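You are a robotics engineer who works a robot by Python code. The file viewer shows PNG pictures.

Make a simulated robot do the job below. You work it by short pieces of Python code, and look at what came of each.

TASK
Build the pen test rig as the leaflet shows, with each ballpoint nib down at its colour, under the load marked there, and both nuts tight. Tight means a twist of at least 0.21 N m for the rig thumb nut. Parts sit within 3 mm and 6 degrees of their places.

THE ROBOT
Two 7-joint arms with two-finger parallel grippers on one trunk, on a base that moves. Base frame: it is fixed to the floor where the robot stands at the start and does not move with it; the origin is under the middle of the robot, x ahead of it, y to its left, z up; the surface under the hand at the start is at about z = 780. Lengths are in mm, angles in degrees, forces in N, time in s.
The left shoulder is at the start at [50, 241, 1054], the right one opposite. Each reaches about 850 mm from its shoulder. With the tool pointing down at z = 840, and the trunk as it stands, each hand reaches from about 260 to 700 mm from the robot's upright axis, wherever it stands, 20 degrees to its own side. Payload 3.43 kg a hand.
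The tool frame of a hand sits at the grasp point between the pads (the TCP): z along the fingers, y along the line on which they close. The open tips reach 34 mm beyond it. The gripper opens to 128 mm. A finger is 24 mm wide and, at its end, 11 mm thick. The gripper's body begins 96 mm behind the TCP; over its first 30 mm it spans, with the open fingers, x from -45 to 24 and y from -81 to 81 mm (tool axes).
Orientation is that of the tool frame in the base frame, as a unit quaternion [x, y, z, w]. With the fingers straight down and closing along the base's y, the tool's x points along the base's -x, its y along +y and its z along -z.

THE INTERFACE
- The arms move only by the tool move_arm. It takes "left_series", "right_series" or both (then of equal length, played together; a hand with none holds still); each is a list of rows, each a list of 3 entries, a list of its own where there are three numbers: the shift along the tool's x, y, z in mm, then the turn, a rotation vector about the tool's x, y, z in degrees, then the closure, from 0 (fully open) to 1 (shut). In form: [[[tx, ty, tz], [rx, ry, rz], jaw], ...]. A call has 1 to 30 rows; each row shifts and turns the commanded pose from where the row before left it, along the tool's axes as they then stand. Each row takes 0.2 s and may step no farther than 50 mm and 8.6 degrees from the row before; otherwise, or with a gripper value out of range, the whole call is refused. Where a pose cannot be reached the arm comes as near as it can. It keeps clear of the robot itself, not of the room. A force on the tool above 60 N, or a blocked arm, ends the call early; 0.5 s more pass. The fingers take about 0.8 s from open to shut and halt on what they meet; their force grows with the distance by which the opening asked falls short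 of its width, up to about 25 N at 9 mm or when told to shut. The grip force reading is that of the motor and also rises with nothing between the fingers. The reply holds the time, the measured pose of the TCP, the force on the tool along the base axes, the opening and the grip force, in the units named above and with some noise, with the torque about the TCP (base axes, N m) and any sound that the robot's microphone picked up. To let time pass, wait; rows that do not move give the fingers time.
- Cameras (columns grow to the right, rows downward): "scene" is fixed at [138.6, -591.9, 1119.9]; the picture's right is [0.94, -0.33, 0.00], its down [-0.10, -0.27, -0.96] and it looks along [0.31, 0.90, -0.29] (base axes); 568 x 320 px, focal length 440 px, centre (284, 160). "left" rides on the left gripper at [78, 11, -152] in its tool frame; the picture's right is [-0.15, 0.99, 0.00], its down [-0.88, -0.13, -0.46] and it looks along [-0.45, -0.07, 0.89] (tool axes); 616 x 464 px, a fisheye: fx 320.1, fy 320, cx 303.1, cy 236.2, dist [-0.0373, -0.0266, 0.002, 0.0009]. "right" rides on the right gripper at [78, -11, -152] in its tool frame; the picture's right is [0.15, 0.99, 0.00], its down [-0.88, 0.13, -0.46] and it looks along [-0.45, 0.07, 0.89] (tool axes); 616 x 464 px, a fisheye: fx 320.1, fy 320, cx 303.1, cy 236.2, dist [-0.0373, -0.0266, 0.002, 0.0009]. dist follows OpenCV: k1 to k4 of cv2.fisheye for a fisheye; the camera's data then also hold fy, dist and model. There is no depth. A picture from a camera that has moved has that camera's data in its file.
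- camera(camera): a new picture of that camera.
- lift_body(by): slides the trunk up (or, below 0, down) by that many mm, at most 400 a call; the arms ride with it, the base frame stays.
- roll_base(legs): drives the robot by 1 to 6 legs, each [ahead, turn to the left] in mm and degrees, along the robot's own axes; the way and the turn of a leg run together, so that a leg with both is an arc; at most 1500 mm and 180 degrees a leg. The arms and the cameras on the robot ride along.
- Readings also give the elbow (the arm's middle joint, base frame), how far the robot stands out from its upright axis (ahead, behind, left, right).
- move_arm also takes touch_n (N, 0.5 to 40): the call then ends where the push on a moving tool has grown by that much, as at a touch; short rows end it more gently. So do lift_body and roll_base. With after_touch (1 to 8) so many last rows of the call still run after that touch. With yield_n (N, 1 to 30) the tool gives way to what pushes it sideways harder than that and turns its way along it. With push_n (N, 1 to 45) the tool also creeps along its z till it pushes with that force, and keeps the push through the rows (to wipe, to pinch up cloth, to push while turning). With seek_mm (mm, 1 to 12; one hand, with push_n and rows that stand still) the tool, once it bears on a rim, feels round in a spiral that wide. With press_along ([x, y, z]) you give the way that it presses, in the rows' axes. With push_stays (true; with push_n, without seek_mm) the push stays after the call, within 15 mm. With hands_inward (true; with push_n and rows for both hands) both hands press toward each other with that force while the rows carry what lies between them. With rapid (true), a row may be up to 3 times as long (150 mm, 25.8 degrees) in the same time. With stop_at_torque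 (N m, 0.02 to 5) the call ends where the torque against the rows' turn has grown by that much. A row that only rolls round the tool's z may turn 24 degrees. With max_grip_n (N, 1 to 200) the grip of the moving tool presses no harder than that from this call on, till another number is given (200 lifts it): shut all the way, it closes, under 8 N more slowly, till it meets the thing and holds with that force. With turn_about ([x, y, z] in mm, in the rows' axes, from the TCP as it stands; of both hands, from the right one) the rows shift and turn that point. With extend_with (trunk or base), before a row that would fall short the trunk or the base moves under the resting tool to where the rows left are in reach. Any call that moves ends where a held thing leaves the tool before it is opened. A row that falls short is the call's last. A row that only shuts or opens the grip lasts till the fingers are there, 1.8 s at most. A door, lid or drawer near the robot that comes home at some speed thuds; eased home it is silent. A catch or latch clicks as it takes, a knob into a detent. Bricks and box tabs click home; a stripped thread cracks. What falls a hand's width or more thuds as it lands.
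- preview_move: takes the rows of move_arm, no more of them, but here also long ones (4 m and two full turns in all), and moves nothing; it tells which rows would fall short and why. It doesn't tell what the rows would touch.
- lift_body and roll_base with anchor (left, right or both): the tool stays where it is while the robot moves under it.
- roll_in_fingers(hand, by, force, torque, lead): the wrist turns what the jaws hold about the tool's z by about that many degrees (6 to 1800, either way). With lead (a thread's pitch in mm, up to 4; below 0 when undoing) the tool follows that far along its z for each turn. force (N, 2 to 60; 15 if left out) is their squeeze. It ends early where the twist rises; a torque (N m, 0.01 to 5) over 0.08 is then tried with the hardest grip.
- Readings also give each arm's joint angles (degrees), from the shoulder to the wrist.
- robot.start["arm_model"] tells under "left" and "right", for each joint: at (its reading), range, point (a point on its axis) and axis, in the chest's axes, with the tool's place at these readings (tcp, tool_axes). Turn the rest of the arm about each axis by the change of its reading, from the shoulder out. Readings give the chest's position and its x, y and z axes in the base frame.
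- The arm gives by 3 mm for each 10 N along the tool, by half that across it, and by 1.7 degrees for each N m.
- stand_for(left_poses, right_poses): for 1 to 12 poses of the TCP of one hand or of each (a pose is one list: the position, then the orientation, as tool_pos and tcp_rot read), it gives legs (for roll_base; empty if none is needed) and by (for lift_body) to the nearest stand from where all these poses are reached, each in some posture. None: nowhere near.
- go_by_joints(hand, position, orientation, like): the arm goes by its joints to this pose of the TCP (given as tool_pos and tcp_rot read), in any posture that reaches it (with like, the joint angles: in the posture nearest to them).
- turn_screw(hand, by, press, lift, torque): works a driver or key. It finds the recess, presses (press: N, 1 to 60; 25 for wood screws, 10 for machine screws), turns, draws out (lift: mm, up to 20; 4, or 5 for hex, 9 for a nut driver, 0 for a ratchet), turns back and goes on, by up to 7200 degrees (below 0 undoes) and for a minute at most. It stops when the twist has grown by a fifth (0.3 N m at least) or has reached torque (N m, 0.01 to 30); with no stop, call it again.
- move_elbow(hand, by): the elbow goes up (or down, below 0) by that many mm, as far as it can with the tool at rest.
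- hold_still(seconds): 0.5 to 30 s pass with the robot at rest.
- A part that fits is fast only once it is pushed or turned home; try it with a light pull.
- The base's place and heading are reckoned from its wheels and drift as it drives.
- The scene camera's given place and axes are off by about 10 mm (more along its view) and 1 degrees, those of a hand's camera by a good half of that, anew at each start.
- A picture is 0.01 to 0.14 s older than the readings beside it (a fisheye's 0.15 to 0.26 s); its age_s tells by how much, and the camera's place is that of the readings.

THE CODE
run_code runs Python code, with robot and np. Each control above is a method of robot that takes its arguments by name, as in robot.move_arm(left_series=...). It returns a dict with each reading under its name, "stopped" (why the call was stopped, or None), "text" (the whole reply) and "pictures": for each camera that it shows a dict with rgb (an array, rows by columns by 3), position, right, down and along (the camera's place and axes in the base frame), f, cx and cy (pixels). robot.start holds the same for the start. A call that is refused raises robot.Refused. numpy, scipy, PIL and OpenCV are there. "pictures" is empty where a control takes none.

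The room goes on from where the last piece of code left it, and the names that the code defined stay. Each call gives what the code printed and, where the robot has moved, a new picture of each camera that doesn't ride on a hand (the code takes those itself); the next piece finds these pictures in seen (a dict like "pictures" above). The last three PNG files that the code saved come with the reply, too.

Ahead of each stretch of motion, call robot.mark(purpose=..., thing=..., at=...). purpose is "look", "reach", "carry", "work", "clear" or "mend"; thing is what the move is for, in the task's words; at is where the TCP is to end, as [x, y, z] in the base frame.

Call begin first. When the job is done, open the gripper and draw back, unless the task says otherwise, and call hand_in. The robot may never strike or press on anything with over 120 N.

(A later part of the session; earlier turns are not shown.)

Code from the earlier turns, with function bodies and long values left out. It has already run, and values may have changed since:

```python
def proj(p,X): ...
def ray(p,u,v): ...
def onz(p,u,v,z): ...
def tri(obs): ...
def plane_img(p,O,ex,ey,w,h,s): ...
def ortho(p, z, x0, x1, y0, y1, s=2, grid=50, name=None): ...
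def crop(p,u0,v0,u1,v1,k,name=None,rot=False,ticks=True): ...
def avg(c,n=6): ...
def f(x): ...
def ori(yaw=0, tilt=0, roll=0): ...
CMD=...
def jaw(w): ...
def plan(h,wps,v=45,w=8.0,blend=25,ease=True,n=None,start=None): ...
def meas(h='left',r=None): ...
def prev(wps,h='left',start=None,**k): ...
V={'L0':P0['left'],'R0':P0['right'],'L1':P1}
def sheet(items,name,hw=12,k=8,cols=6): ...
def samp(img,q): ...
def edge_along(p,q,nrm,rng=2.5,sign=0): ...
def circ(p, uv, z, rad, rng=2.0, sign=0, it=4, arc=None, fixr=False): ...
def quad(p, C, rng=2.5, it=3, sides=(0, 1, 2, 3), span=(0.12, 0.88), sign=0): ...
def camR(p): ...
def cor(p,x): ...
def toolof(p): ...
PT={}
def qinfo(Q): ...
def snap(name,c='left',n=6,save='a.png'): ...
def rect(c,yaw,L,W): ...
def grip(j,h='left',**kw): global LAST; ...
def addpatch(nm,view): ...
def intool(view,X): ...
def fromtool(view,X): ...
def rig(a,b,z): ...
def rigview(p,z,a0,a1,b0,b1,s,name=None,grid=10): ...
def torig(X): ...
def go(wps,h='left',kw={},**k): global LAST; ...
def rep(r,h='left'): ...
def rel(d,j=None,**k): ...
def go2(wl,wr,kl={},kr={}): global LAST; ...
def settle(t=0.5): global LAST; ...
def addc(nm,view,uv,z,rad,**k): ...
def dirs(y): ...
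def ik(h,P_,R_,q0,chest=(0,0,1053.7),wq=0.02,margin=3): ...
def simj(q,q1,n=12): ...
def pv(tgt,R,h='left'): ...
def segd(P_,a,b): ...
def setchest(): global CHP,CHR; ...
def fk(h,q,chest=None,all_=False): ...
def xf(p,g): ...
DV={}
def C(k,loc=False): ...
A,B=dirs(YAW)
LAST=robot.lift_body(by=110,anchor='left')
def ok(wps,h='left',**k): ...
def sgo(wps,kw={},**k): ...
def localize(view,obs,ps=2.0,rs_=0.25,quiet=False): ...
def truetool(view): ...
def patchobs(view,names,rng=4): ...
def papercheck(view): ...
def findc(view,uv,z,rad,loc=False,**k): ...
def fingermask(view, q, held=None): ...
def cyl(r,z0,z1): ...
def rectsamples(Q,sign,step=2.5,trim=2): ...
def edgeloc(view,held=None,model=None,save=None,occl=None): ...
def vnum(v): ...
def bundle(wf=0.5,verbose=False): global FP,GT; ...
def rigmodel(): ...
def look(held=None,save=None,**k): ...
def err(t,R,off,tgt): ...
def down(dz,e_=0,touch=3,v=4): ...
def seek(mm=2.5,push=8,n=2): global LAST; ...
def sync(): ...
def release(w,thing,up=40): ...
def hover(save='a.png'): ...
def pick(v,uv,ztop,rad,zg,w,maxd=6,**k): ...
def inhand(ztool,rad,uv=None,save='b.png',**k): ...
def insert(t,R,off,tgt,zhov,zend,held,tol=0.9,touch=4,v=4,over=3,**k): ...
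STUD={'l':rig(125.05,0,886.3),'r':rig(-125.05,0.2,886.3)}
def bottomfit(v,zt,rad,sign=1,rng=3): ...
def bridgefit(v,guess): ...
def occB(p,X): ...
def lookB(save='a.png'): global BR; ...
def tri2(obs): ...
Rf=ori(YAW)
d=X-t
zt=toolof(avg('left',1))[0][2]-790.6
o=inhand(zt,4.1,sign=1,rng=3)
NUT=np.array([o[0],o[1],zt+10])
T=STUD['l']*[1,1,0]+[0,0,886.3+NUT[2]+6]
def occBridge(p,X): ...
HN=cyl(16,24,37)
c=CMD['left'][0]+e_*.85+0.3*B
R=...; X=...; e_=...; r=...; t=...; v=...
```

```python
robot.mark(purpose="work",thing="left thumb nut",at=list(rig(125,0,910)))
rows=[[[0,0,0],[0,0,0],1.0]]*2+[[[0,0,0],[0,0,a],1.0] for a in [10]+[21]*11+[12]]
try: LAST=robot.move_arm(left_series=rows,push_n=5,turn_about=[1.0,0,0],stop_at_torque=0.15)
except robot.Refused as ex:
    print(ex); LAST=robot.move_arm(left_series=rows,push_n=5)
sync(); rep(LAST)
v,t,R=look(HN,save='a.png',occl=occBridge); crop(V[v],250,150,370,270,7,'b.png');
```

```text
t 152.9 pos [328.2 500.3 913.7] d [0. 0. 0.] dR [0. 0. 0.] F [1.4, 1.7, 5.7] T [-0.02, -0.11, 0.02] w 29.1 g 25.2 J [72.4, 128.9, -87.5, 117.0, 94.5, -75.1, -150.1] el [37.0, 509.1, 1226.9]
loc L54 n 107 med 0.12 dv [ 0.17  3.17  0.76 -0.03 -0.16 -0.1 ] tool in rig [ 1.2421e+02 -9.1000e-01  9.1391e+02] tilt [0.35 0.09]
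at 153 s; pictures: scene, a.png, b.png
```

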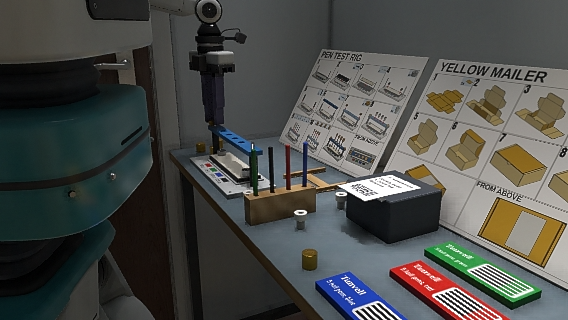

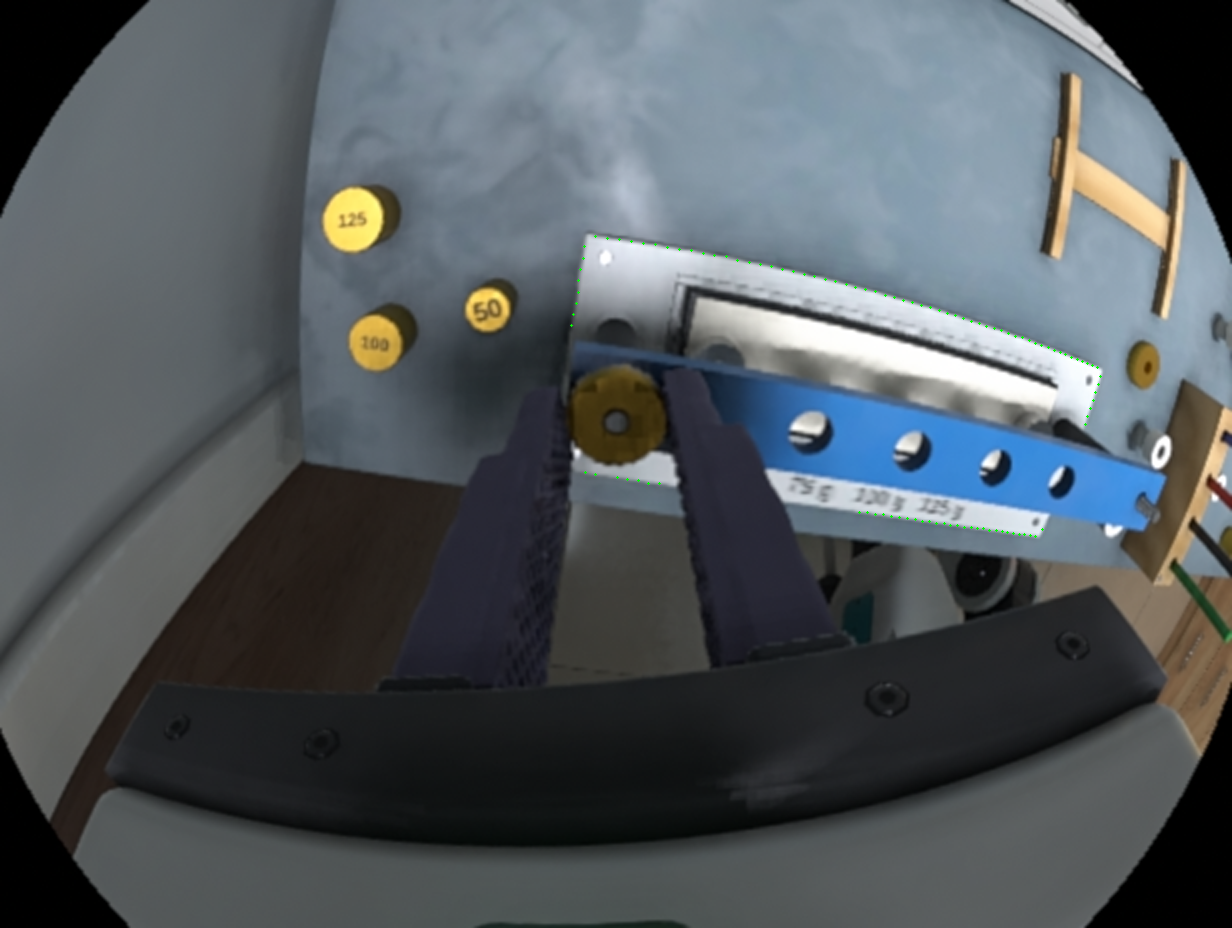

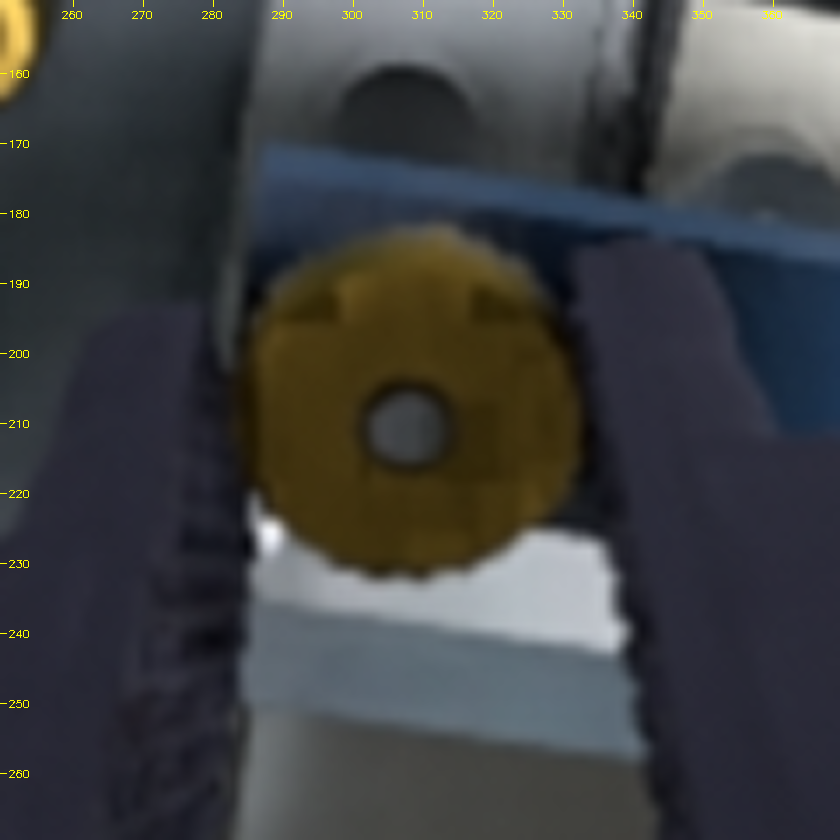

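```python
LAST=robot.roll_in_fingers(hand='left',by=1800,force=18,torque=0.3,lead=1.25)
sync(); CMD['left'][2]=jaw(LAST['left_grip_width']); rep(LAST)
v,t,R=look(HN,save='a.png',occl=occBridge); crop(V[v],250,150,370,270,7,'b.png'); snap('S9','scene',save=None); crop(V['S9'],190,100,250,150,16,'c.png');
```

```text
t 213.2 pos [330.  500.6 909.8] d [0. 0. 0.] dR [0. 0. 0.] F [-0.3, 0.3, -0.5] T [0.03, -0.03, 0.05] w 45.2 g 0.0 J [53.7, 129.8, -81.0, 117.1, 101.7, -62.6, -152.2] el [61.3, 497.7, 1281.8]
  | fingers rolled: 900.0
  | strokes: 6
loc L55 n 106 med 0.11 dv [-0.15  3.93  0.25 -0.01 -0.18 -0.01] tool in rig [1.2426e+02 3.2000e-01 9.1074e+02] tilt [0.73 0.25]
at 214 s; pictures: scene, a.png, b.png, c.png
```

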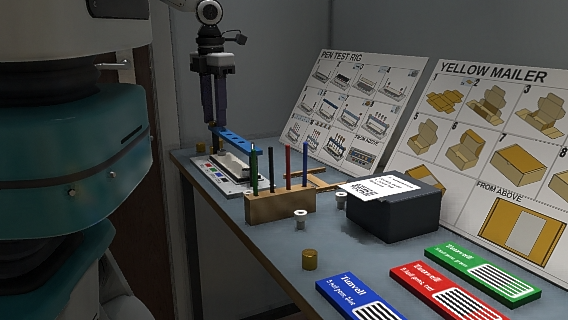

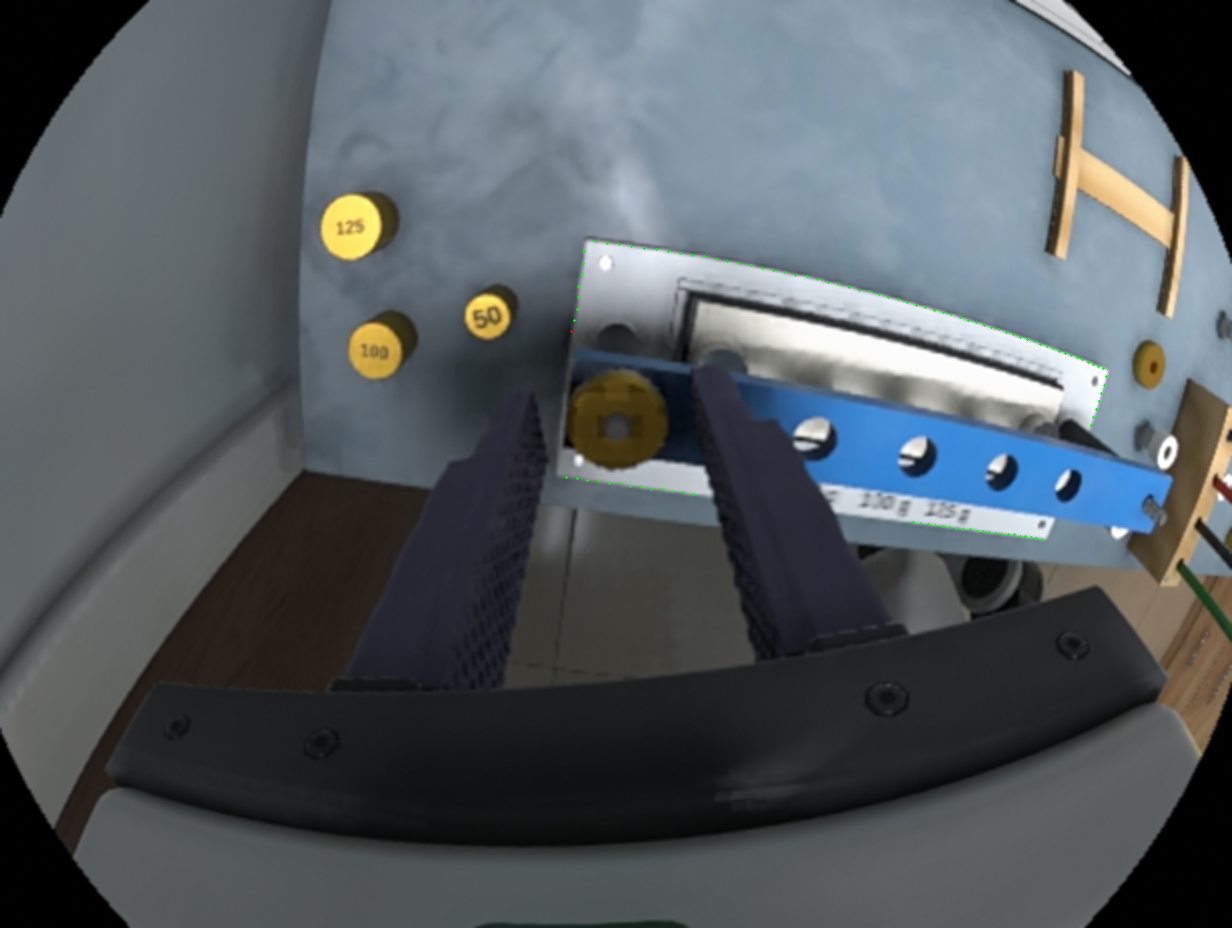

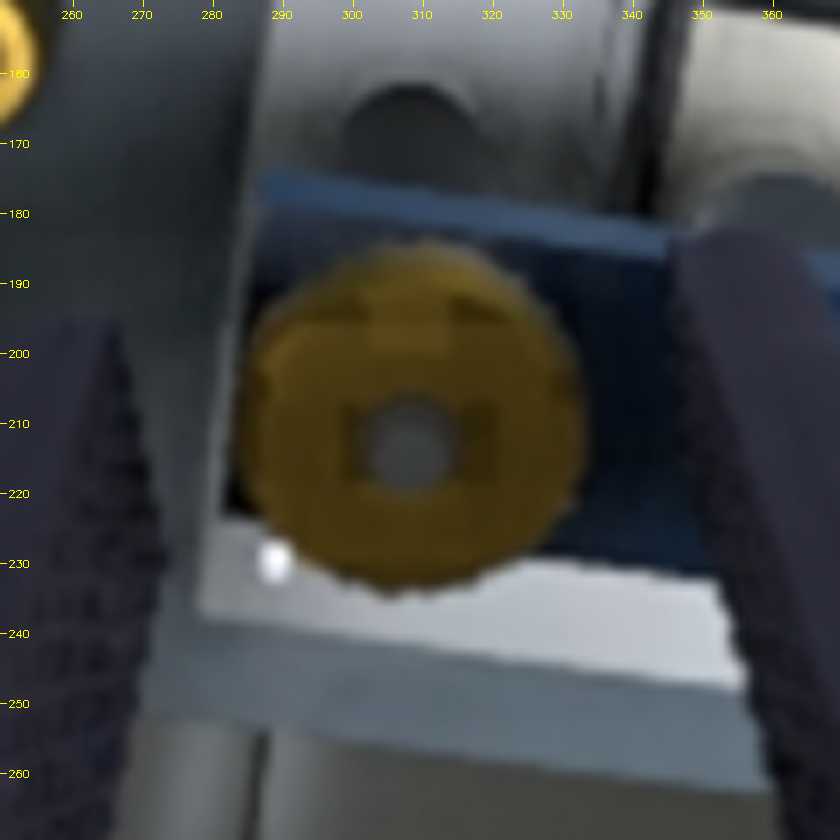

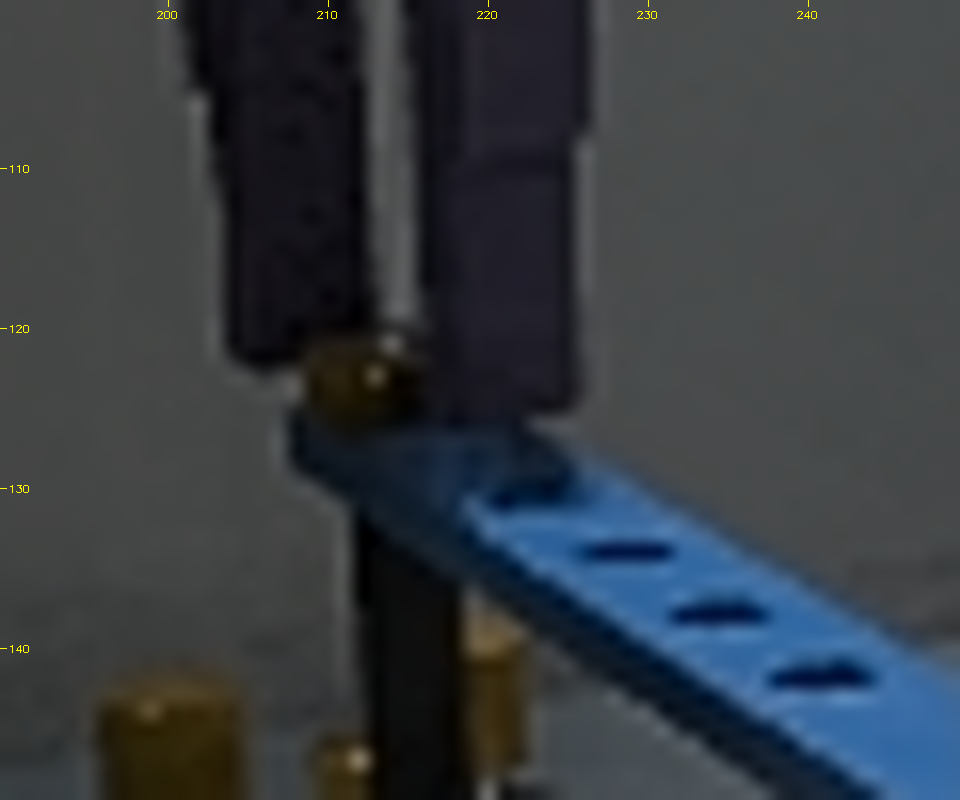

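```python
LAST=robot.roll_in_fingers(hand='left',by=750,force=18,torque=0.3,lead=1.25)
sync(); CMD['left'][2]=jaw(LAST['left_grip_width']); rep(LAST)
v,t,R=look(HN,save='a.png',occl=occBridge); crop(V[v],250,150,370,270,7,'b.png'); snap('S9','scene',save=None); crop(V['S9'],190,100,250,150,16,'c.png');
```

```text
t 273.5 pos [328.1 500.4 906.8] d [0. 0. 0.] dR [0. 0. 0.] F [0.5, -0.1, -0.5] T [0.0, -0.02, 0.01] w 44.7 g 0.2 J [50.5, 130.4, -80.6, 117.1, 103.4, -59.6, -126.1] el [66.2, 493.8, 1291.4]
  | fingers rolled: 691.0
  | strokes: 6
  | stopped: the twist at the wrist rose to the torque asked for
loc L56 n 90 med 0.07 dv [-1.13  3.54 -0.02 -0.08 -0.03 -0.01] tool in rig [ 1.2398e+02 -1.9000e-01  9.0820e+02] tilt [0.3  0.38]
at 274 s; pictures: scene, a.png, b.png, c.png
```

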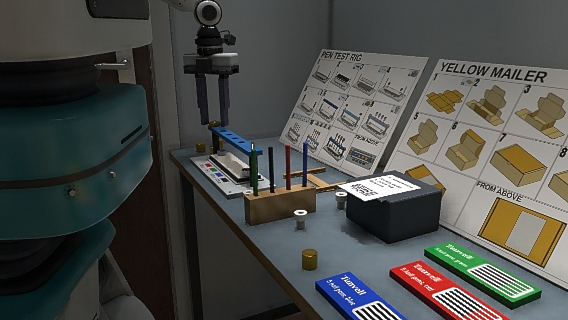

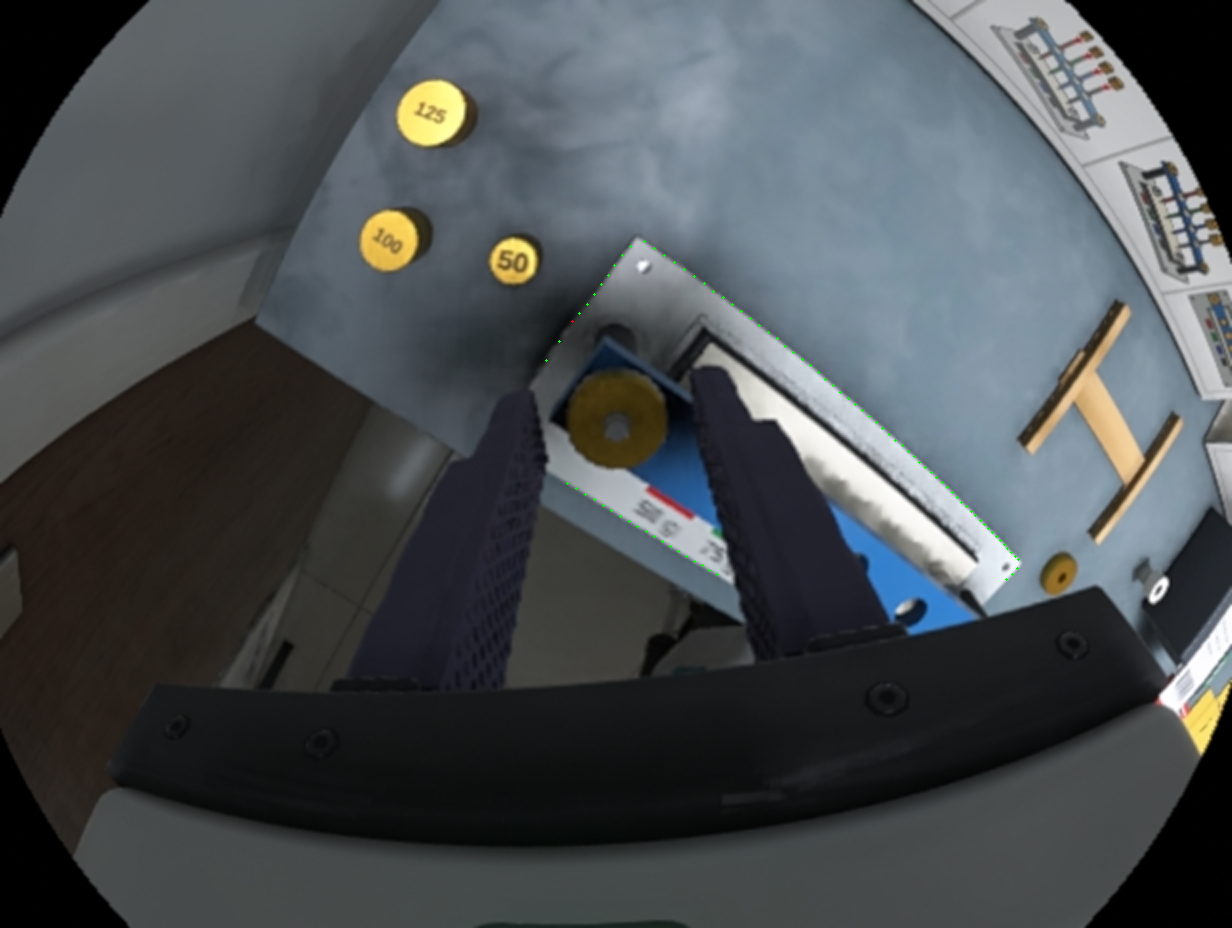

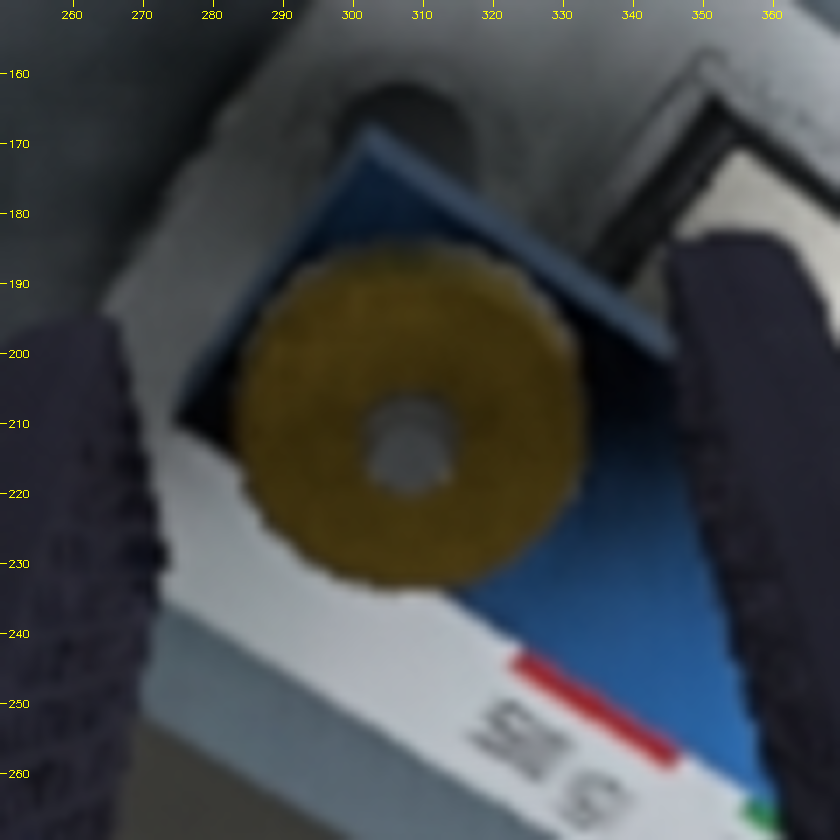

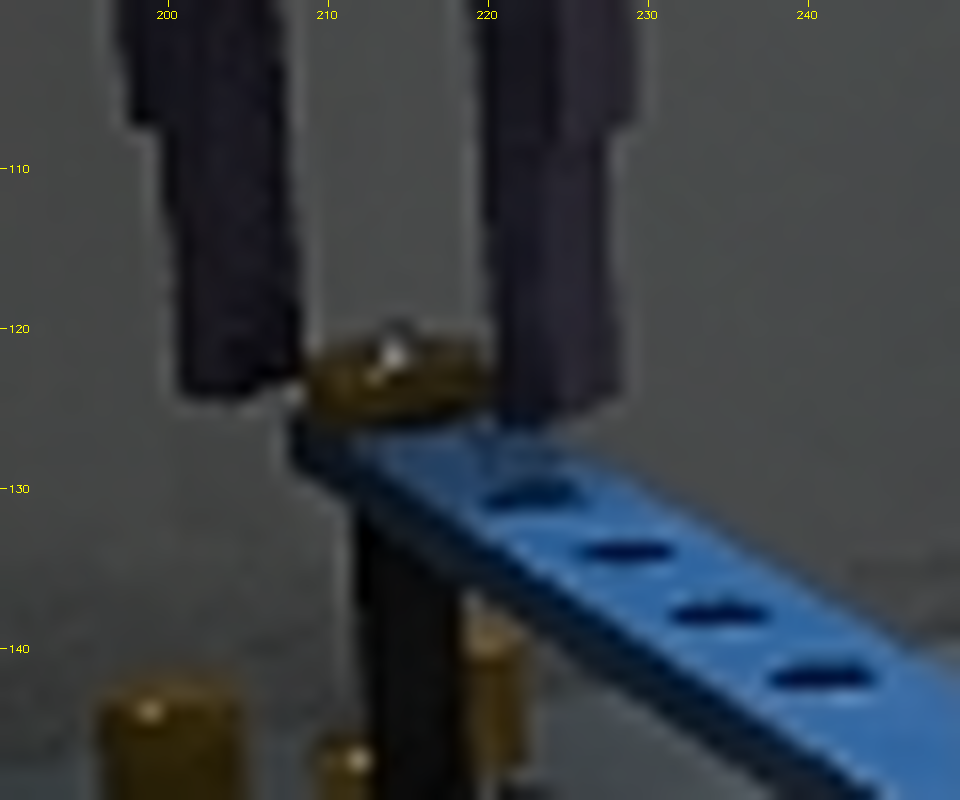

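```python
def zonaxis(v,q,P_):
    p=C(v,True); d=ray(p,*q); s_=((P_[:2]-p['position'][:2])@d[:2])/(d[:2]@d[:2]); X=p['position']+s_*d; return torig(X)
for v,uv,zz in [('L53',(307.8,210.3),889),('L54',(307.8,210.3),888),('L55',(308.3,212),885),('L56',(308.3,212),883)]:
    q_,r_,e_=circ(C(v,True),uv,zz,14.3,rng=2); print(v,q_.round(2),round(r_,2),round(e_,2),zonaxis(v,q_,STUD['l']))
print('stud top',zonaxis('L56',(308.2,214.6),STUD['l']),zonaxis('L53',(307.8,210.2),STUD['l']))
for a,views in [(60,['L52','L53','L54','L55']),(20,['L52','L53','L54','L55']),(-20,['L54','L55']),(-60,['L54','L55'])]:
    ob=[]
    for v in views:
        p=C(v,True); q_,r_,e_=circ(p,proj(p,rig(a,.5,874)),874,7.5,rng=3); ob.append((p,*q_)); print(a,v,torig(onz(p,*q_,874)),round(r_,2),round(e_,2))
    if a>0: X,res=tri(ob); print('  ->',torig(X),res)
```

```text
L53 [307.85 210.52] 14.13 0.21 [ 1.2508e+02 -2.3000e-01  8.8875e+02]
L54 [307.99 210.68] 14.05 0.28 [1.2467e+02 6.0000e-02 8.8771e+02]
L55 [307.67 210.58] 15.17 0.32 [1.2491e+02 2.0000e-02 8.8115e+02]
L56 [307.78 210.42] 14.99 0.32 [1.2466e+02 2.8000e-01 8.8060e+02]
stud top [1.2447e+02 4.2000e-01 8.8690e+02] [ 1.2508e+02 -2.0000e-01  8.8826e+02]
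60 L52 [6.07e+01 6.70e-01 8.74e+02] 7.67 0.1
60 L53 [6.08e+01 6.30e-01 8.74e+02] 7.67 0.11
60 L54 [ 60.92   1.15 874.  ] 7.59 0.22
60 L55 [ 60.7    1.09 874.  ] 7.57 0.3
  -> [6.0670e+01 7.8000e-01 8.7338e+02] [array([-0.2, -0.1]), array([-0.2, -0.2]), array([-0. ,  0.2]), array([-0.3,  0. ])]
20 L52 [2.08e+01 6.10e-01 8.74e+02] 7.59 0.19
20 L53 [2.097e+01 5.600e-01 8.740e+02] 7.58 0.19
20 L54 [ 21.2    1.05 874.  ] 7.54 0.22
20 L55 [ 21.04   1.02 874.  ] 7.57 0.17
  -> [2.069e+01 6.800e-01 8.732e+02] [array([-0.1,  0. ]), array([-0.2, -0.2]), array([-0. ,  0.1]), array([-0.2,  0. ])]
-20 L54 [-18.48   1.09 874.  ] 7.49 0.17
-20 L55 [-18.73   0.99 874.  ] 7.54 0.22
-60 L54 [-58.19   0.96 874.  ] 7.44 0.25
-60 L55 [-58.35   1.1  874.  ] 7.48 0.31
at 274 s; pictures: none, as the robot has not moved
```

```python
BT=873.2; HOLE={a:rig(a+.65,.7,BT) for a in (60,20,-20,-60)}
c=CMD['left'][0].copy(); n2=PT['nut2']; Rn=ori(45)
robot.mark(purpose="reach",thing="right thumb nut",at=[n2[0],n2[1],817])
wp=[(c+[0,0,45],ori(-122)),([385,350,958],ori(-40)),([n2[0],n2[1],935],Rn,jaw(42)),([n2[0],n2[1],850],Rn)]
r=sgo(wp,v=42,w=15,blend=25,kw=dict(rapid=True))
v=hover()
```

```text
t 277.7 pos [423.4 195.5 852.5] d [1.2 1.5 2.5] dR [0.17 0.19 0.18] F [0.2, 0.4, -0.6] T [-0.01, -0.03, 0.0] w 43.1 g 0.0 J [-43.6, 130.7, 12.8, 125.8, 95.1, -43.9, 117.3] el [342.7, 387.5, 1304.8]
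L57 [423.7 196.1 850.2]
at 278 s; pictures: scene, a.png
```

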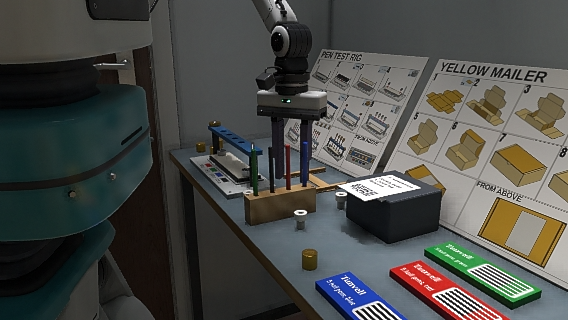

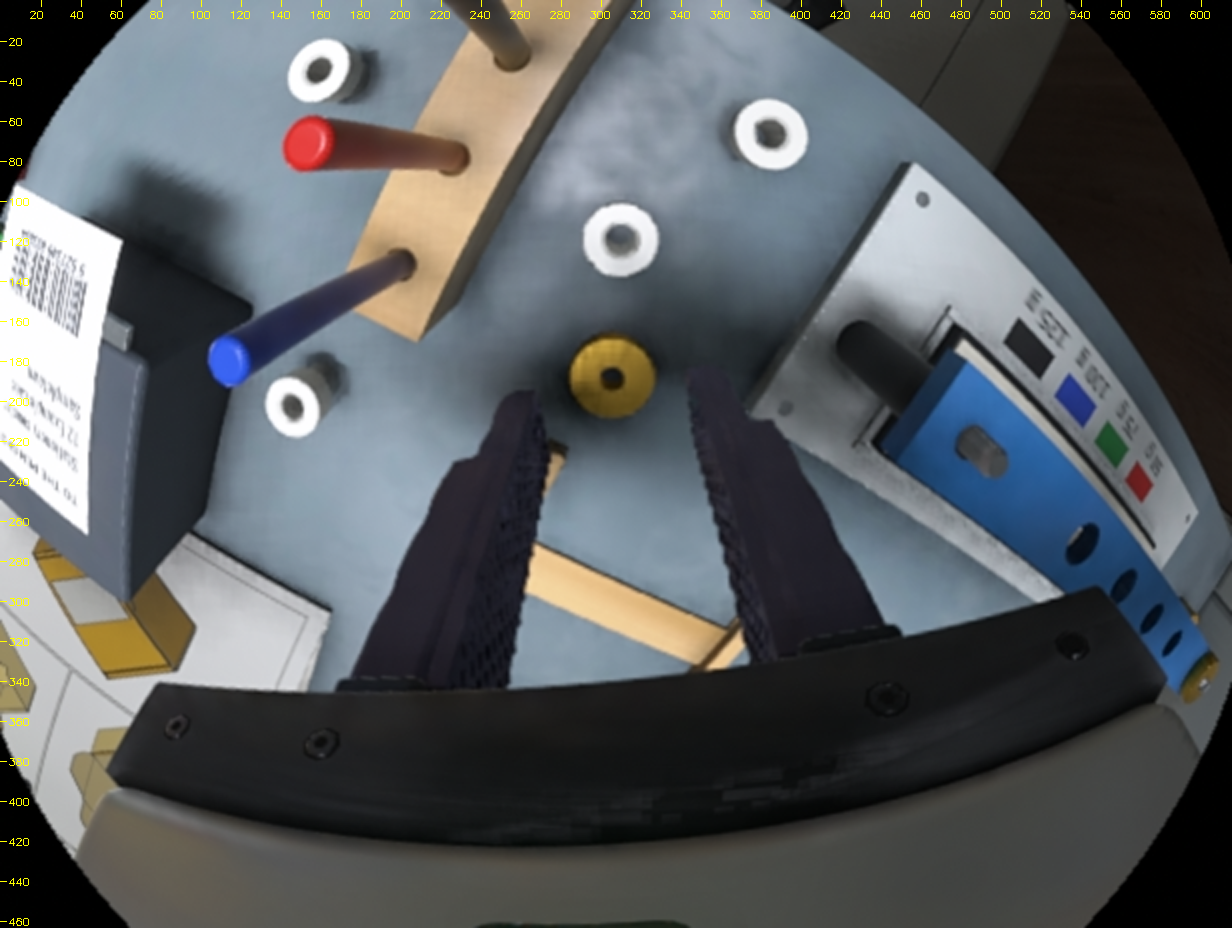

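```python
X,q_=findc(v,(305.8,188.5),790.5,4.1,sign=1); t,R=toolof(V[v]); d=X-t; d[2]=0; assert np.linalg.norm(d)<8
c=CMD['left'][0]+d; c[2]=817.3
r=go([(c+[0,0,14],None,jaw(40)),(c,None)],v=15,blend=5); r=grip(1.0,max_grip_n=200)
zt=toolof(avg('left',1))[0][2]-790.6
o=inhand(zt,4.1,sign=1,rng=3,save=None); assert 25<LAST['left_grip_width']<31
NUT=np.array([o[0],o[1],zt+10])
robot.mark(purpose="carry",thing="right thumb nut",at=list(rig(-125,0,915)))
c=CMD['left'][0].copy(); T=STUD['r']*[1,1,0]+[0,0,887+NUT[2]+6]; Rn2=ori(80)
r=sgo([(c+[0,0,105],None),(T+[15,-12,20],ori(72)),(T+[0,0,15],Rn2),(T,Rn2)],v=36,blend=20)
v,t,R=look(HN,save='a.png',occl=occBridge); e_,X=err(t,R,NUT,STUD['r'])
```

```text
circle [305.7 189. ] r 4.11 e 0.09 [422.14 193.09 790.5 ] tool [ 3.09 -1.22 59.68]
t 279.3 pos [421.3 190.9 818.7] d [ 0.6 -0.1  1.4] dR [0.32 0.13 0.18] F [-0.6, -0.3, -0.3] T [0.0, -0.02, -0.02] w 40.0 g 0.0 J [-51.1, 132.9, 13.9, 124.1, 89.4, -39.5, 122.5] el [362.6, 371.9, 1287.0]
t 280.1 pos [421.2 190.8 818.7] d [ 0.5 -0.2  1.4] dR [0.17 0.19 0.18] F [-0.6, -1.2, 0.8] T [0.03, -0.03, 0.01] w 28.8 g 24.7 J [-51.1, 132.8, 13.8, 124.1, 89.3, -39.5, 122.5] el [362.6, 371.9, 1287.0]
L58 in hand [-1.71 -0.14 28.74] r 4.2 e 0.1 [308.4 213.2] tool [420.6 191.4 819.3]
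t 282.6 pos [359.9 252.5 933.6] d [ 1.7 -0.8  1.9] dR [0.01 0.16 0.18] F [0.5, -0.3, -0.1] T [0.02, 0.0, 0.0] w 28.7 g 24.4 J [0.7, 125.1, -17.1, 141.0, 103.3, -53.7, 138.9] el [220.5, 453.7, 1343.6]
loc L59 n 83 med 0.08 dv [ 1.96  1.19  0.5  -0.05  0.02 -0.05] tool in rig [-1.2315e+02  8.8000e-01  9.3312e+02] tilt [-0.11 -0.15]
  part at [-121.63    1.41  894.36] err a,b -3.42 -1.21
at 283 s; pictures: scene, a.png
```

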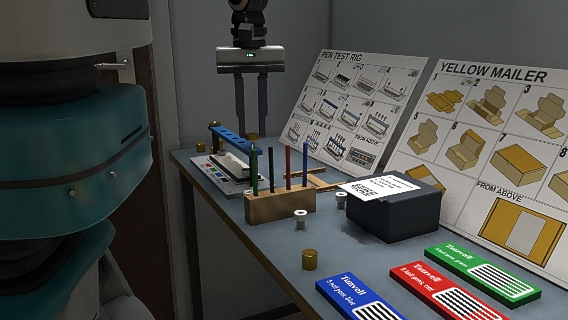

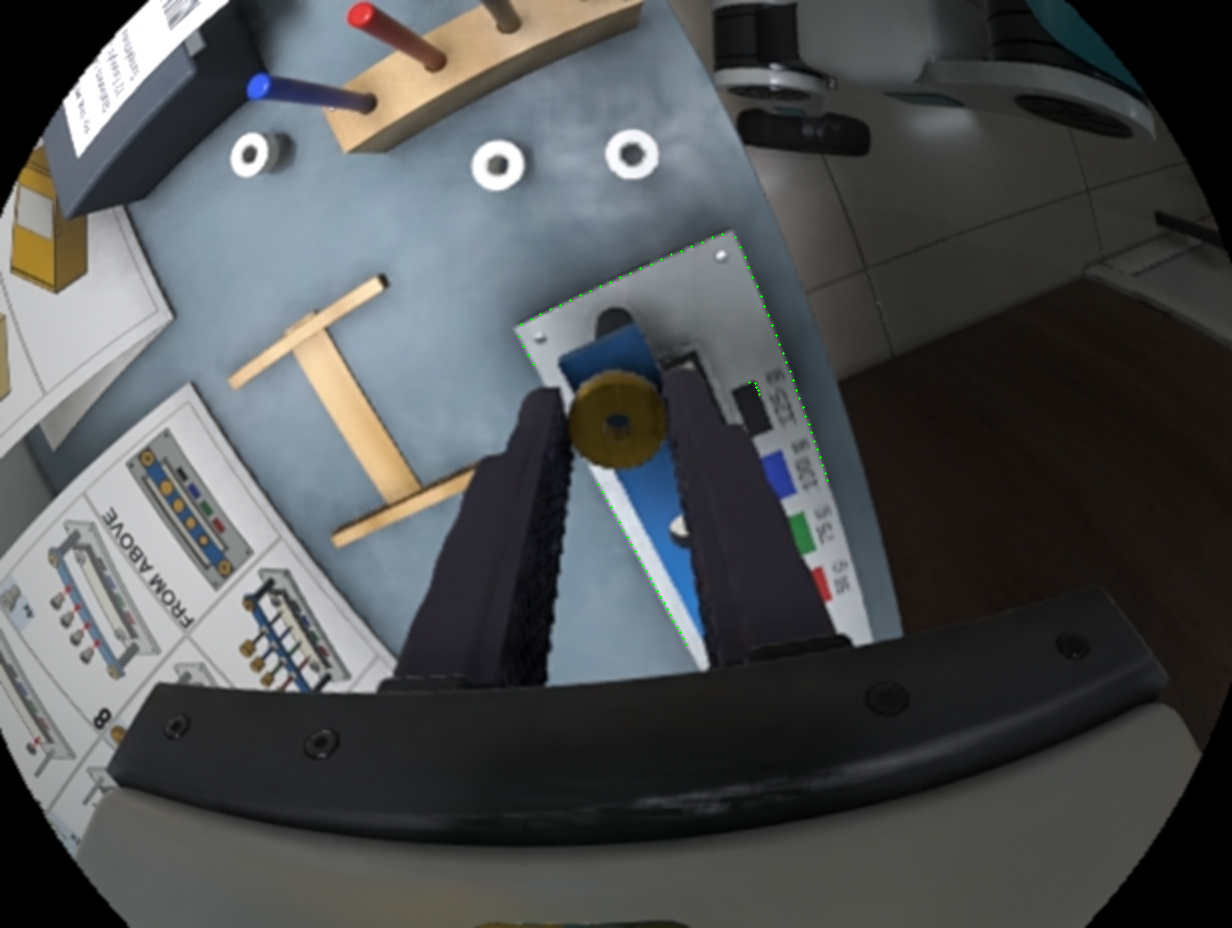

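```python
NUT=np.array([-1.55,-0.1,38.4]); e_,X=err(t,R,NUT,STUD['r'])
r=rel(e_*.92-[0,0,4.5],n=3,ease=False)
v,t,R=look(HN,occl=occBridge); e_,X=err(t,R,NUT,STUD['r'])
if np.linalg.norm(e_)<1.6:
    r=down(X[2]-877,e_*.75,touch=4,v=2)
    v,t,R=look(HN,occl=occBridge); e_,X=err(t,R,NUT,STUD['r'])
crop(V[v],250,150,370,270,7,'b.png');
```

```text
part at [-121.77    1.32  894.71] err a,b -3.28 -1.12
t 284.1 pos [360.1 250.6 928.4] d [2.5 0.5 1.2] dR [-0.07  0.09  0.02] F [0.0, -0.2, -0.8] T [-0.02, 0.02, 0.0] w 28.7 g 25.1 J [-1.1, 124.7, -16.2, 141.3, 101.8, -53.1, 140.5] el [223.6, 455.0, 1340.5]
loc L60 n 75 med 0.07 dv [ 0.85  1.36  0.23 -0.02  0.    0.01] tool in rig [-1.2540e+02 -3.2000e-01  9.2836e+02] tilt [-0.16 -0.18]
  part at [-1.2405e+02  1.2000e-01  8.8996e+02] err a,b -1.0 0.08
t 286.7 pos [358.6 250.4 916.1] d [0.9 1.  0. ] dR [0.01 0.16 0.02] F [0.2, 1.2, 0.6] T [0.06, 0.02, 0.01] w 28.7 g 25.1 J [-4.2, 123.6, -15.8, 141.1, 98.7, -52.0, 142.5] el [234.5, 453.4, 1332.7]
  | stopped in row 7 (left hand): the force on the tool changed by as much as was asked; the commanded pose now lies on the row's line, as far along as the tool got
loc L61 n 72 med 0.07 dv [ 0.56  1.94 -0.4  -0.01 -0.02  0.01] tool in rig [-1.2565e+02 -4.9000e-01  9.1628e+02] tilt [-0.16 -0.2 ]
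  part at [-1.2430e+02 -7.0000e-02  8.7787e+02] err a,b -0.75 0.27
at 287 s; pictures: scene, b.png
```

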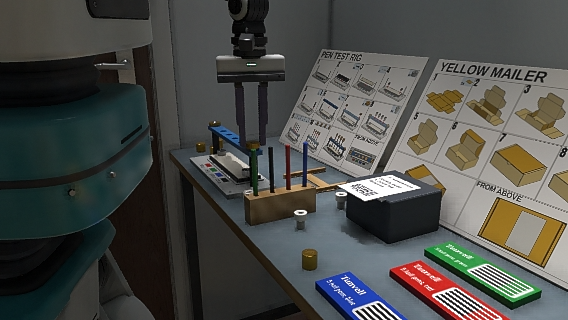

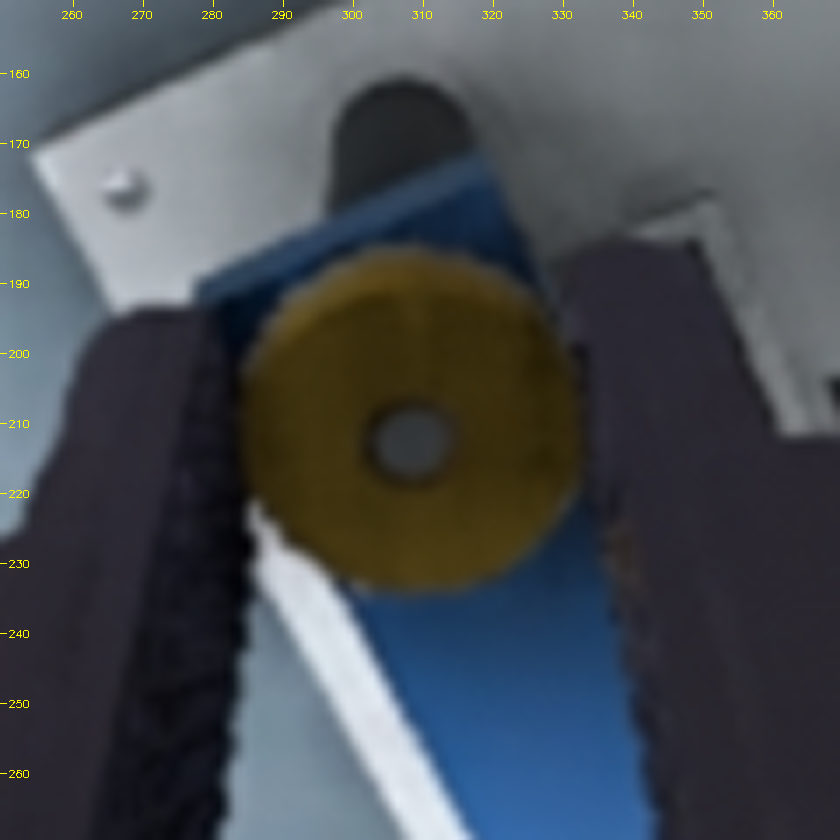

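```python
robot.mark(purpose="work",thing="right thumb nut",at=list(rig(-125,0,911)))
Z=[0,0,0]
rows=[[Z,Z,1.0]]*2+[[Z,[0,0,a],1.0] for a in [10]+[22]*12+[12]]
LAST=robot.move_arm(left_series=rows,push_n=5,turn_about=[-1.1,0,0],stop_at_torque=0.15); sync(); rep(LAST)
tot=286
for i in range(3):
    if LAST['stopped']: break
    j=jaw(39); sh=[-1.0,0,1.6] if i==0 else [0,0,1.0]
    LAST=robot.move_arm(left_series=[[Z,Z,j],[sh,Z,j]]+[[Z,[0,0,-a],j] for a in [12]+[24]*11+[12]]+[[Z,Z,jaw(24)]]); rep(LAST)
    if LAST['stopped'] or LAST['left_gripper_force']<8: break
    LAST=robot.move_arm(left_series=[[Z,[0,0,a],jaw(24)] for a in [12]+[24]*11+[12]],stop_at_torque=0.12); sync(); rep(LAST); tot+=288
CMD['left'][2]=jaw(24); print(tot)
v,t,R=look(HN,save='a.png',occl=occBridge); crop(V[v],250,150,370,270,7,'b.png'); snap('S9','scene',save=None); crop(V['S9'],225,120,285,170,16,'c.png');
```

```text
t 291.1 pos [360.3 251.3 914.1] d [0. 0. 0.] dR [0. 0. 0.] F [0.4, 2.9, 5.9] T [0.18, -0.02, -0.01] w 28.7 g 25.5 J [5.0, 109.2, -18.3, 141.0, 92.0, -67.2, -140.9] el [221.8, 490.5, 1266.5]
t 296.1 pos [359.1 250.1 911.1] d [-1.2 -1.2 -3. ] dR [ -0.     0.68 -71.94] F [-0.4, -0.1, -0.9] T [0.02, -0.01, 0.01] w 29.6 g 13.4 J [1.4, 112.6, -17.2, 141.1, 93.1, -63.1, 146.9] el [225.1, 483.4, 1280.4]
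t 299.4 pos [361.3 252.  909.4] d [0. 0. 0.] dR [0. 0. 0.] F [-0.5, 4.0, -1.4] T [0.0, 0.0, 0.02] w 29.5 g 13.4 J [4.1, 107.9, -18.2, 140.7, 91.0, -67.9, -141.0] el [227.2, 492.4, 1260.6]
t 303.9 pos [359.1 250.7 910. ] d [-2.2 -1.3  0.6] dR [ -0.53   0.32 -71.53] F [0.4, 0.8, -0.1] T [0.01, 0.09, 0.02] w 28.8 g 12.3 J [1.1, 111.7, -16.9, 140.8, 92.8, -63.8, 147.1] el [226.7, 484.7, 1278.7]
t 306.9 pos [361.8 250.7 910.1] d [0. 0. 0.] dR [0. 0. 0.] F [1.1, 3.5, 0.6] T [0.17, -0.08, 0.01] w 28.8 g 12.5 J [5.0, 107.7, -19.0, 140.7, 91.0, -68.1, -141.1] el [225.9, 493.3, 1259.4]
t 311.4 pos [359.9 251.  908.6] d [-1.9  0.3 -1.5] dR [ -0.53   0.09 -71.64] F [-0.9, -0.7, 0.2] T [-0.01, 0.05, 0.0] w 29.1 g 13.2 J [2.5, 110.4, -17.8, 140.7, 92.4, -64.8, 146.9] el [227.3, 491.2, 1272.6]
t 314.4 pos [359.6 250.8 907.9] d [0. 0. 0.] dR [0. 0. 0.] F [-1.5, 3.8, -0.5] T [0.13, -0.03, 0.07] w 28.8 g 13.0 J [4.6, 106.8, -19.0, 140.6, 90.2, -68.7, -140.8] el [225.5, 492.2, 1254.2]
1150
loc L62 n 87 med 0.08 dv [ 1.03  2.9   1.26 -0.06  0.   -0.03] tool in rig [-1.2491e+02 -2.8000e-01  9.0829e+02] tilt [ 0.31 -0.33]
at 315 s; pictures: scene, a.png, b.png, c.png
```

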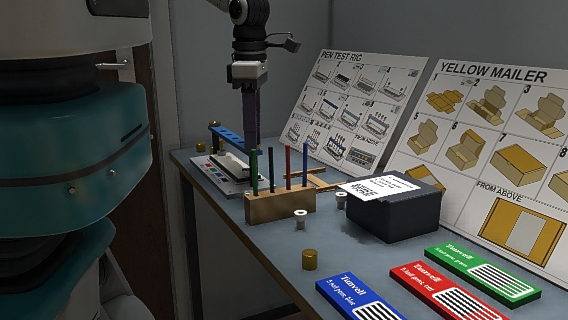

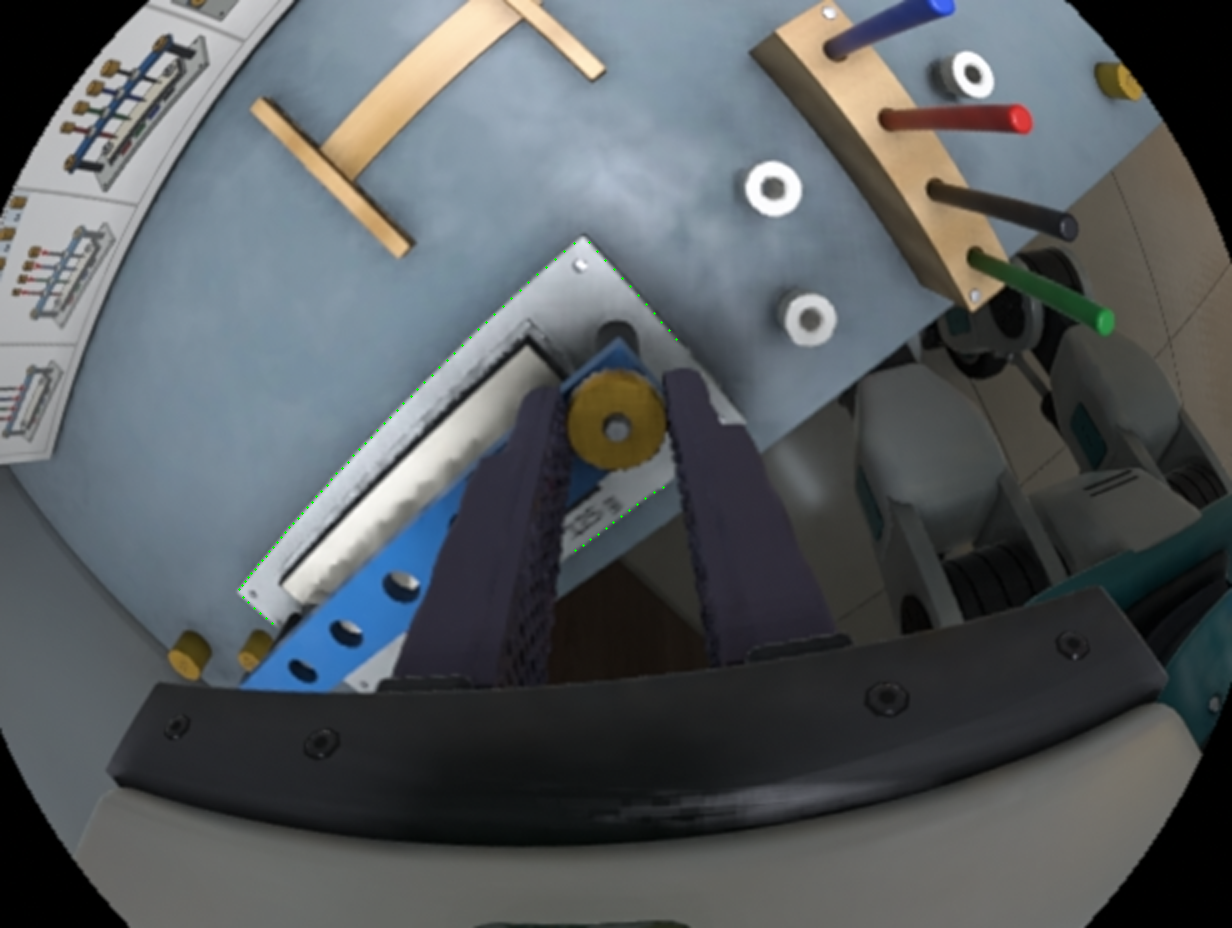

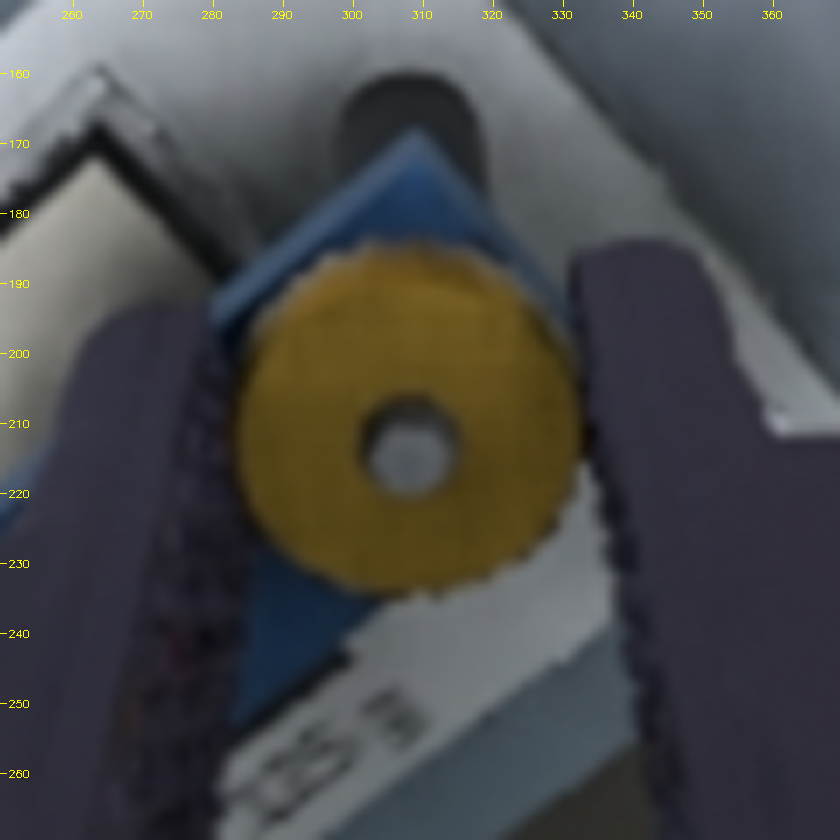

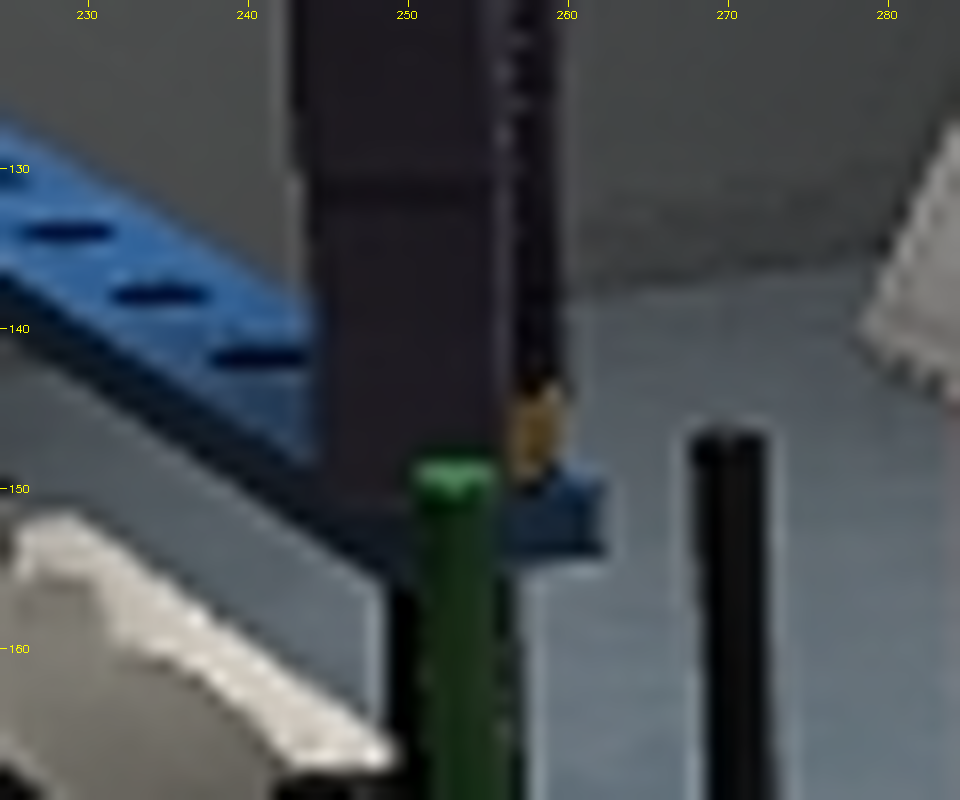

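```python
j=jaw(38); LAST=robot.move_arm(left_series=[[Z,Z,j],[[0,0,-2.3],Z,j]]); rep(LAST)
LAST=robot.roll_in_fingers(hand='left',by=900,force=18,torque=0.3,lead=1.1)
sync(); CMD['left'][2]=jaw(LAST['left_grip_width']); rep(LAST)
v,t,R=look(HN,save='a.png',occl=occBridge); crop(V[v],250,150,370,270,7,'b.png'); snap('S9','scene',save=None); crop(V['S9'],225,120,285,170,16,'c.png');
```

```text
t 315.8 pos [360.5 249.8 911.2] d [ 0.9 -1.   3.3] dR [-0.39 -0.15  0.11] F [0.9, -0.2, 0.0] T [-0.01, -0.01, 0.02] w 38.2 g 0.1 J [5.5, 107.4, -19.4, 141.0, 90.9, -68.1, -140.8] el [223.1, 493.9, 1260.0]
t 378.8 pos [358.8 252.3 909.7] d [0. 0. 0.] dR [0. 0. 0.] F [0.0, 0.1, 0.1] T [0.02, -0.01, 0.0] w 44.6 g 0.0 J [12.3, 104.0, -25.1, 141.2, 88.9, -71.6, -140.7] el [217.4, 499.5, 1238.4]
  | fingers rolled: 900.0
  | strokes: 6
loc L63 n 95 med 0.09 dv [-0.24  1.79 -0.26 -0.05  0.04 -0.07] tool in rig [-1.2442e+02 -7.9000e-01  9.1004e+02] tilt [-0.06  0.19]
at 379 s; pictures: scene, a.png, b.png, c.png
```

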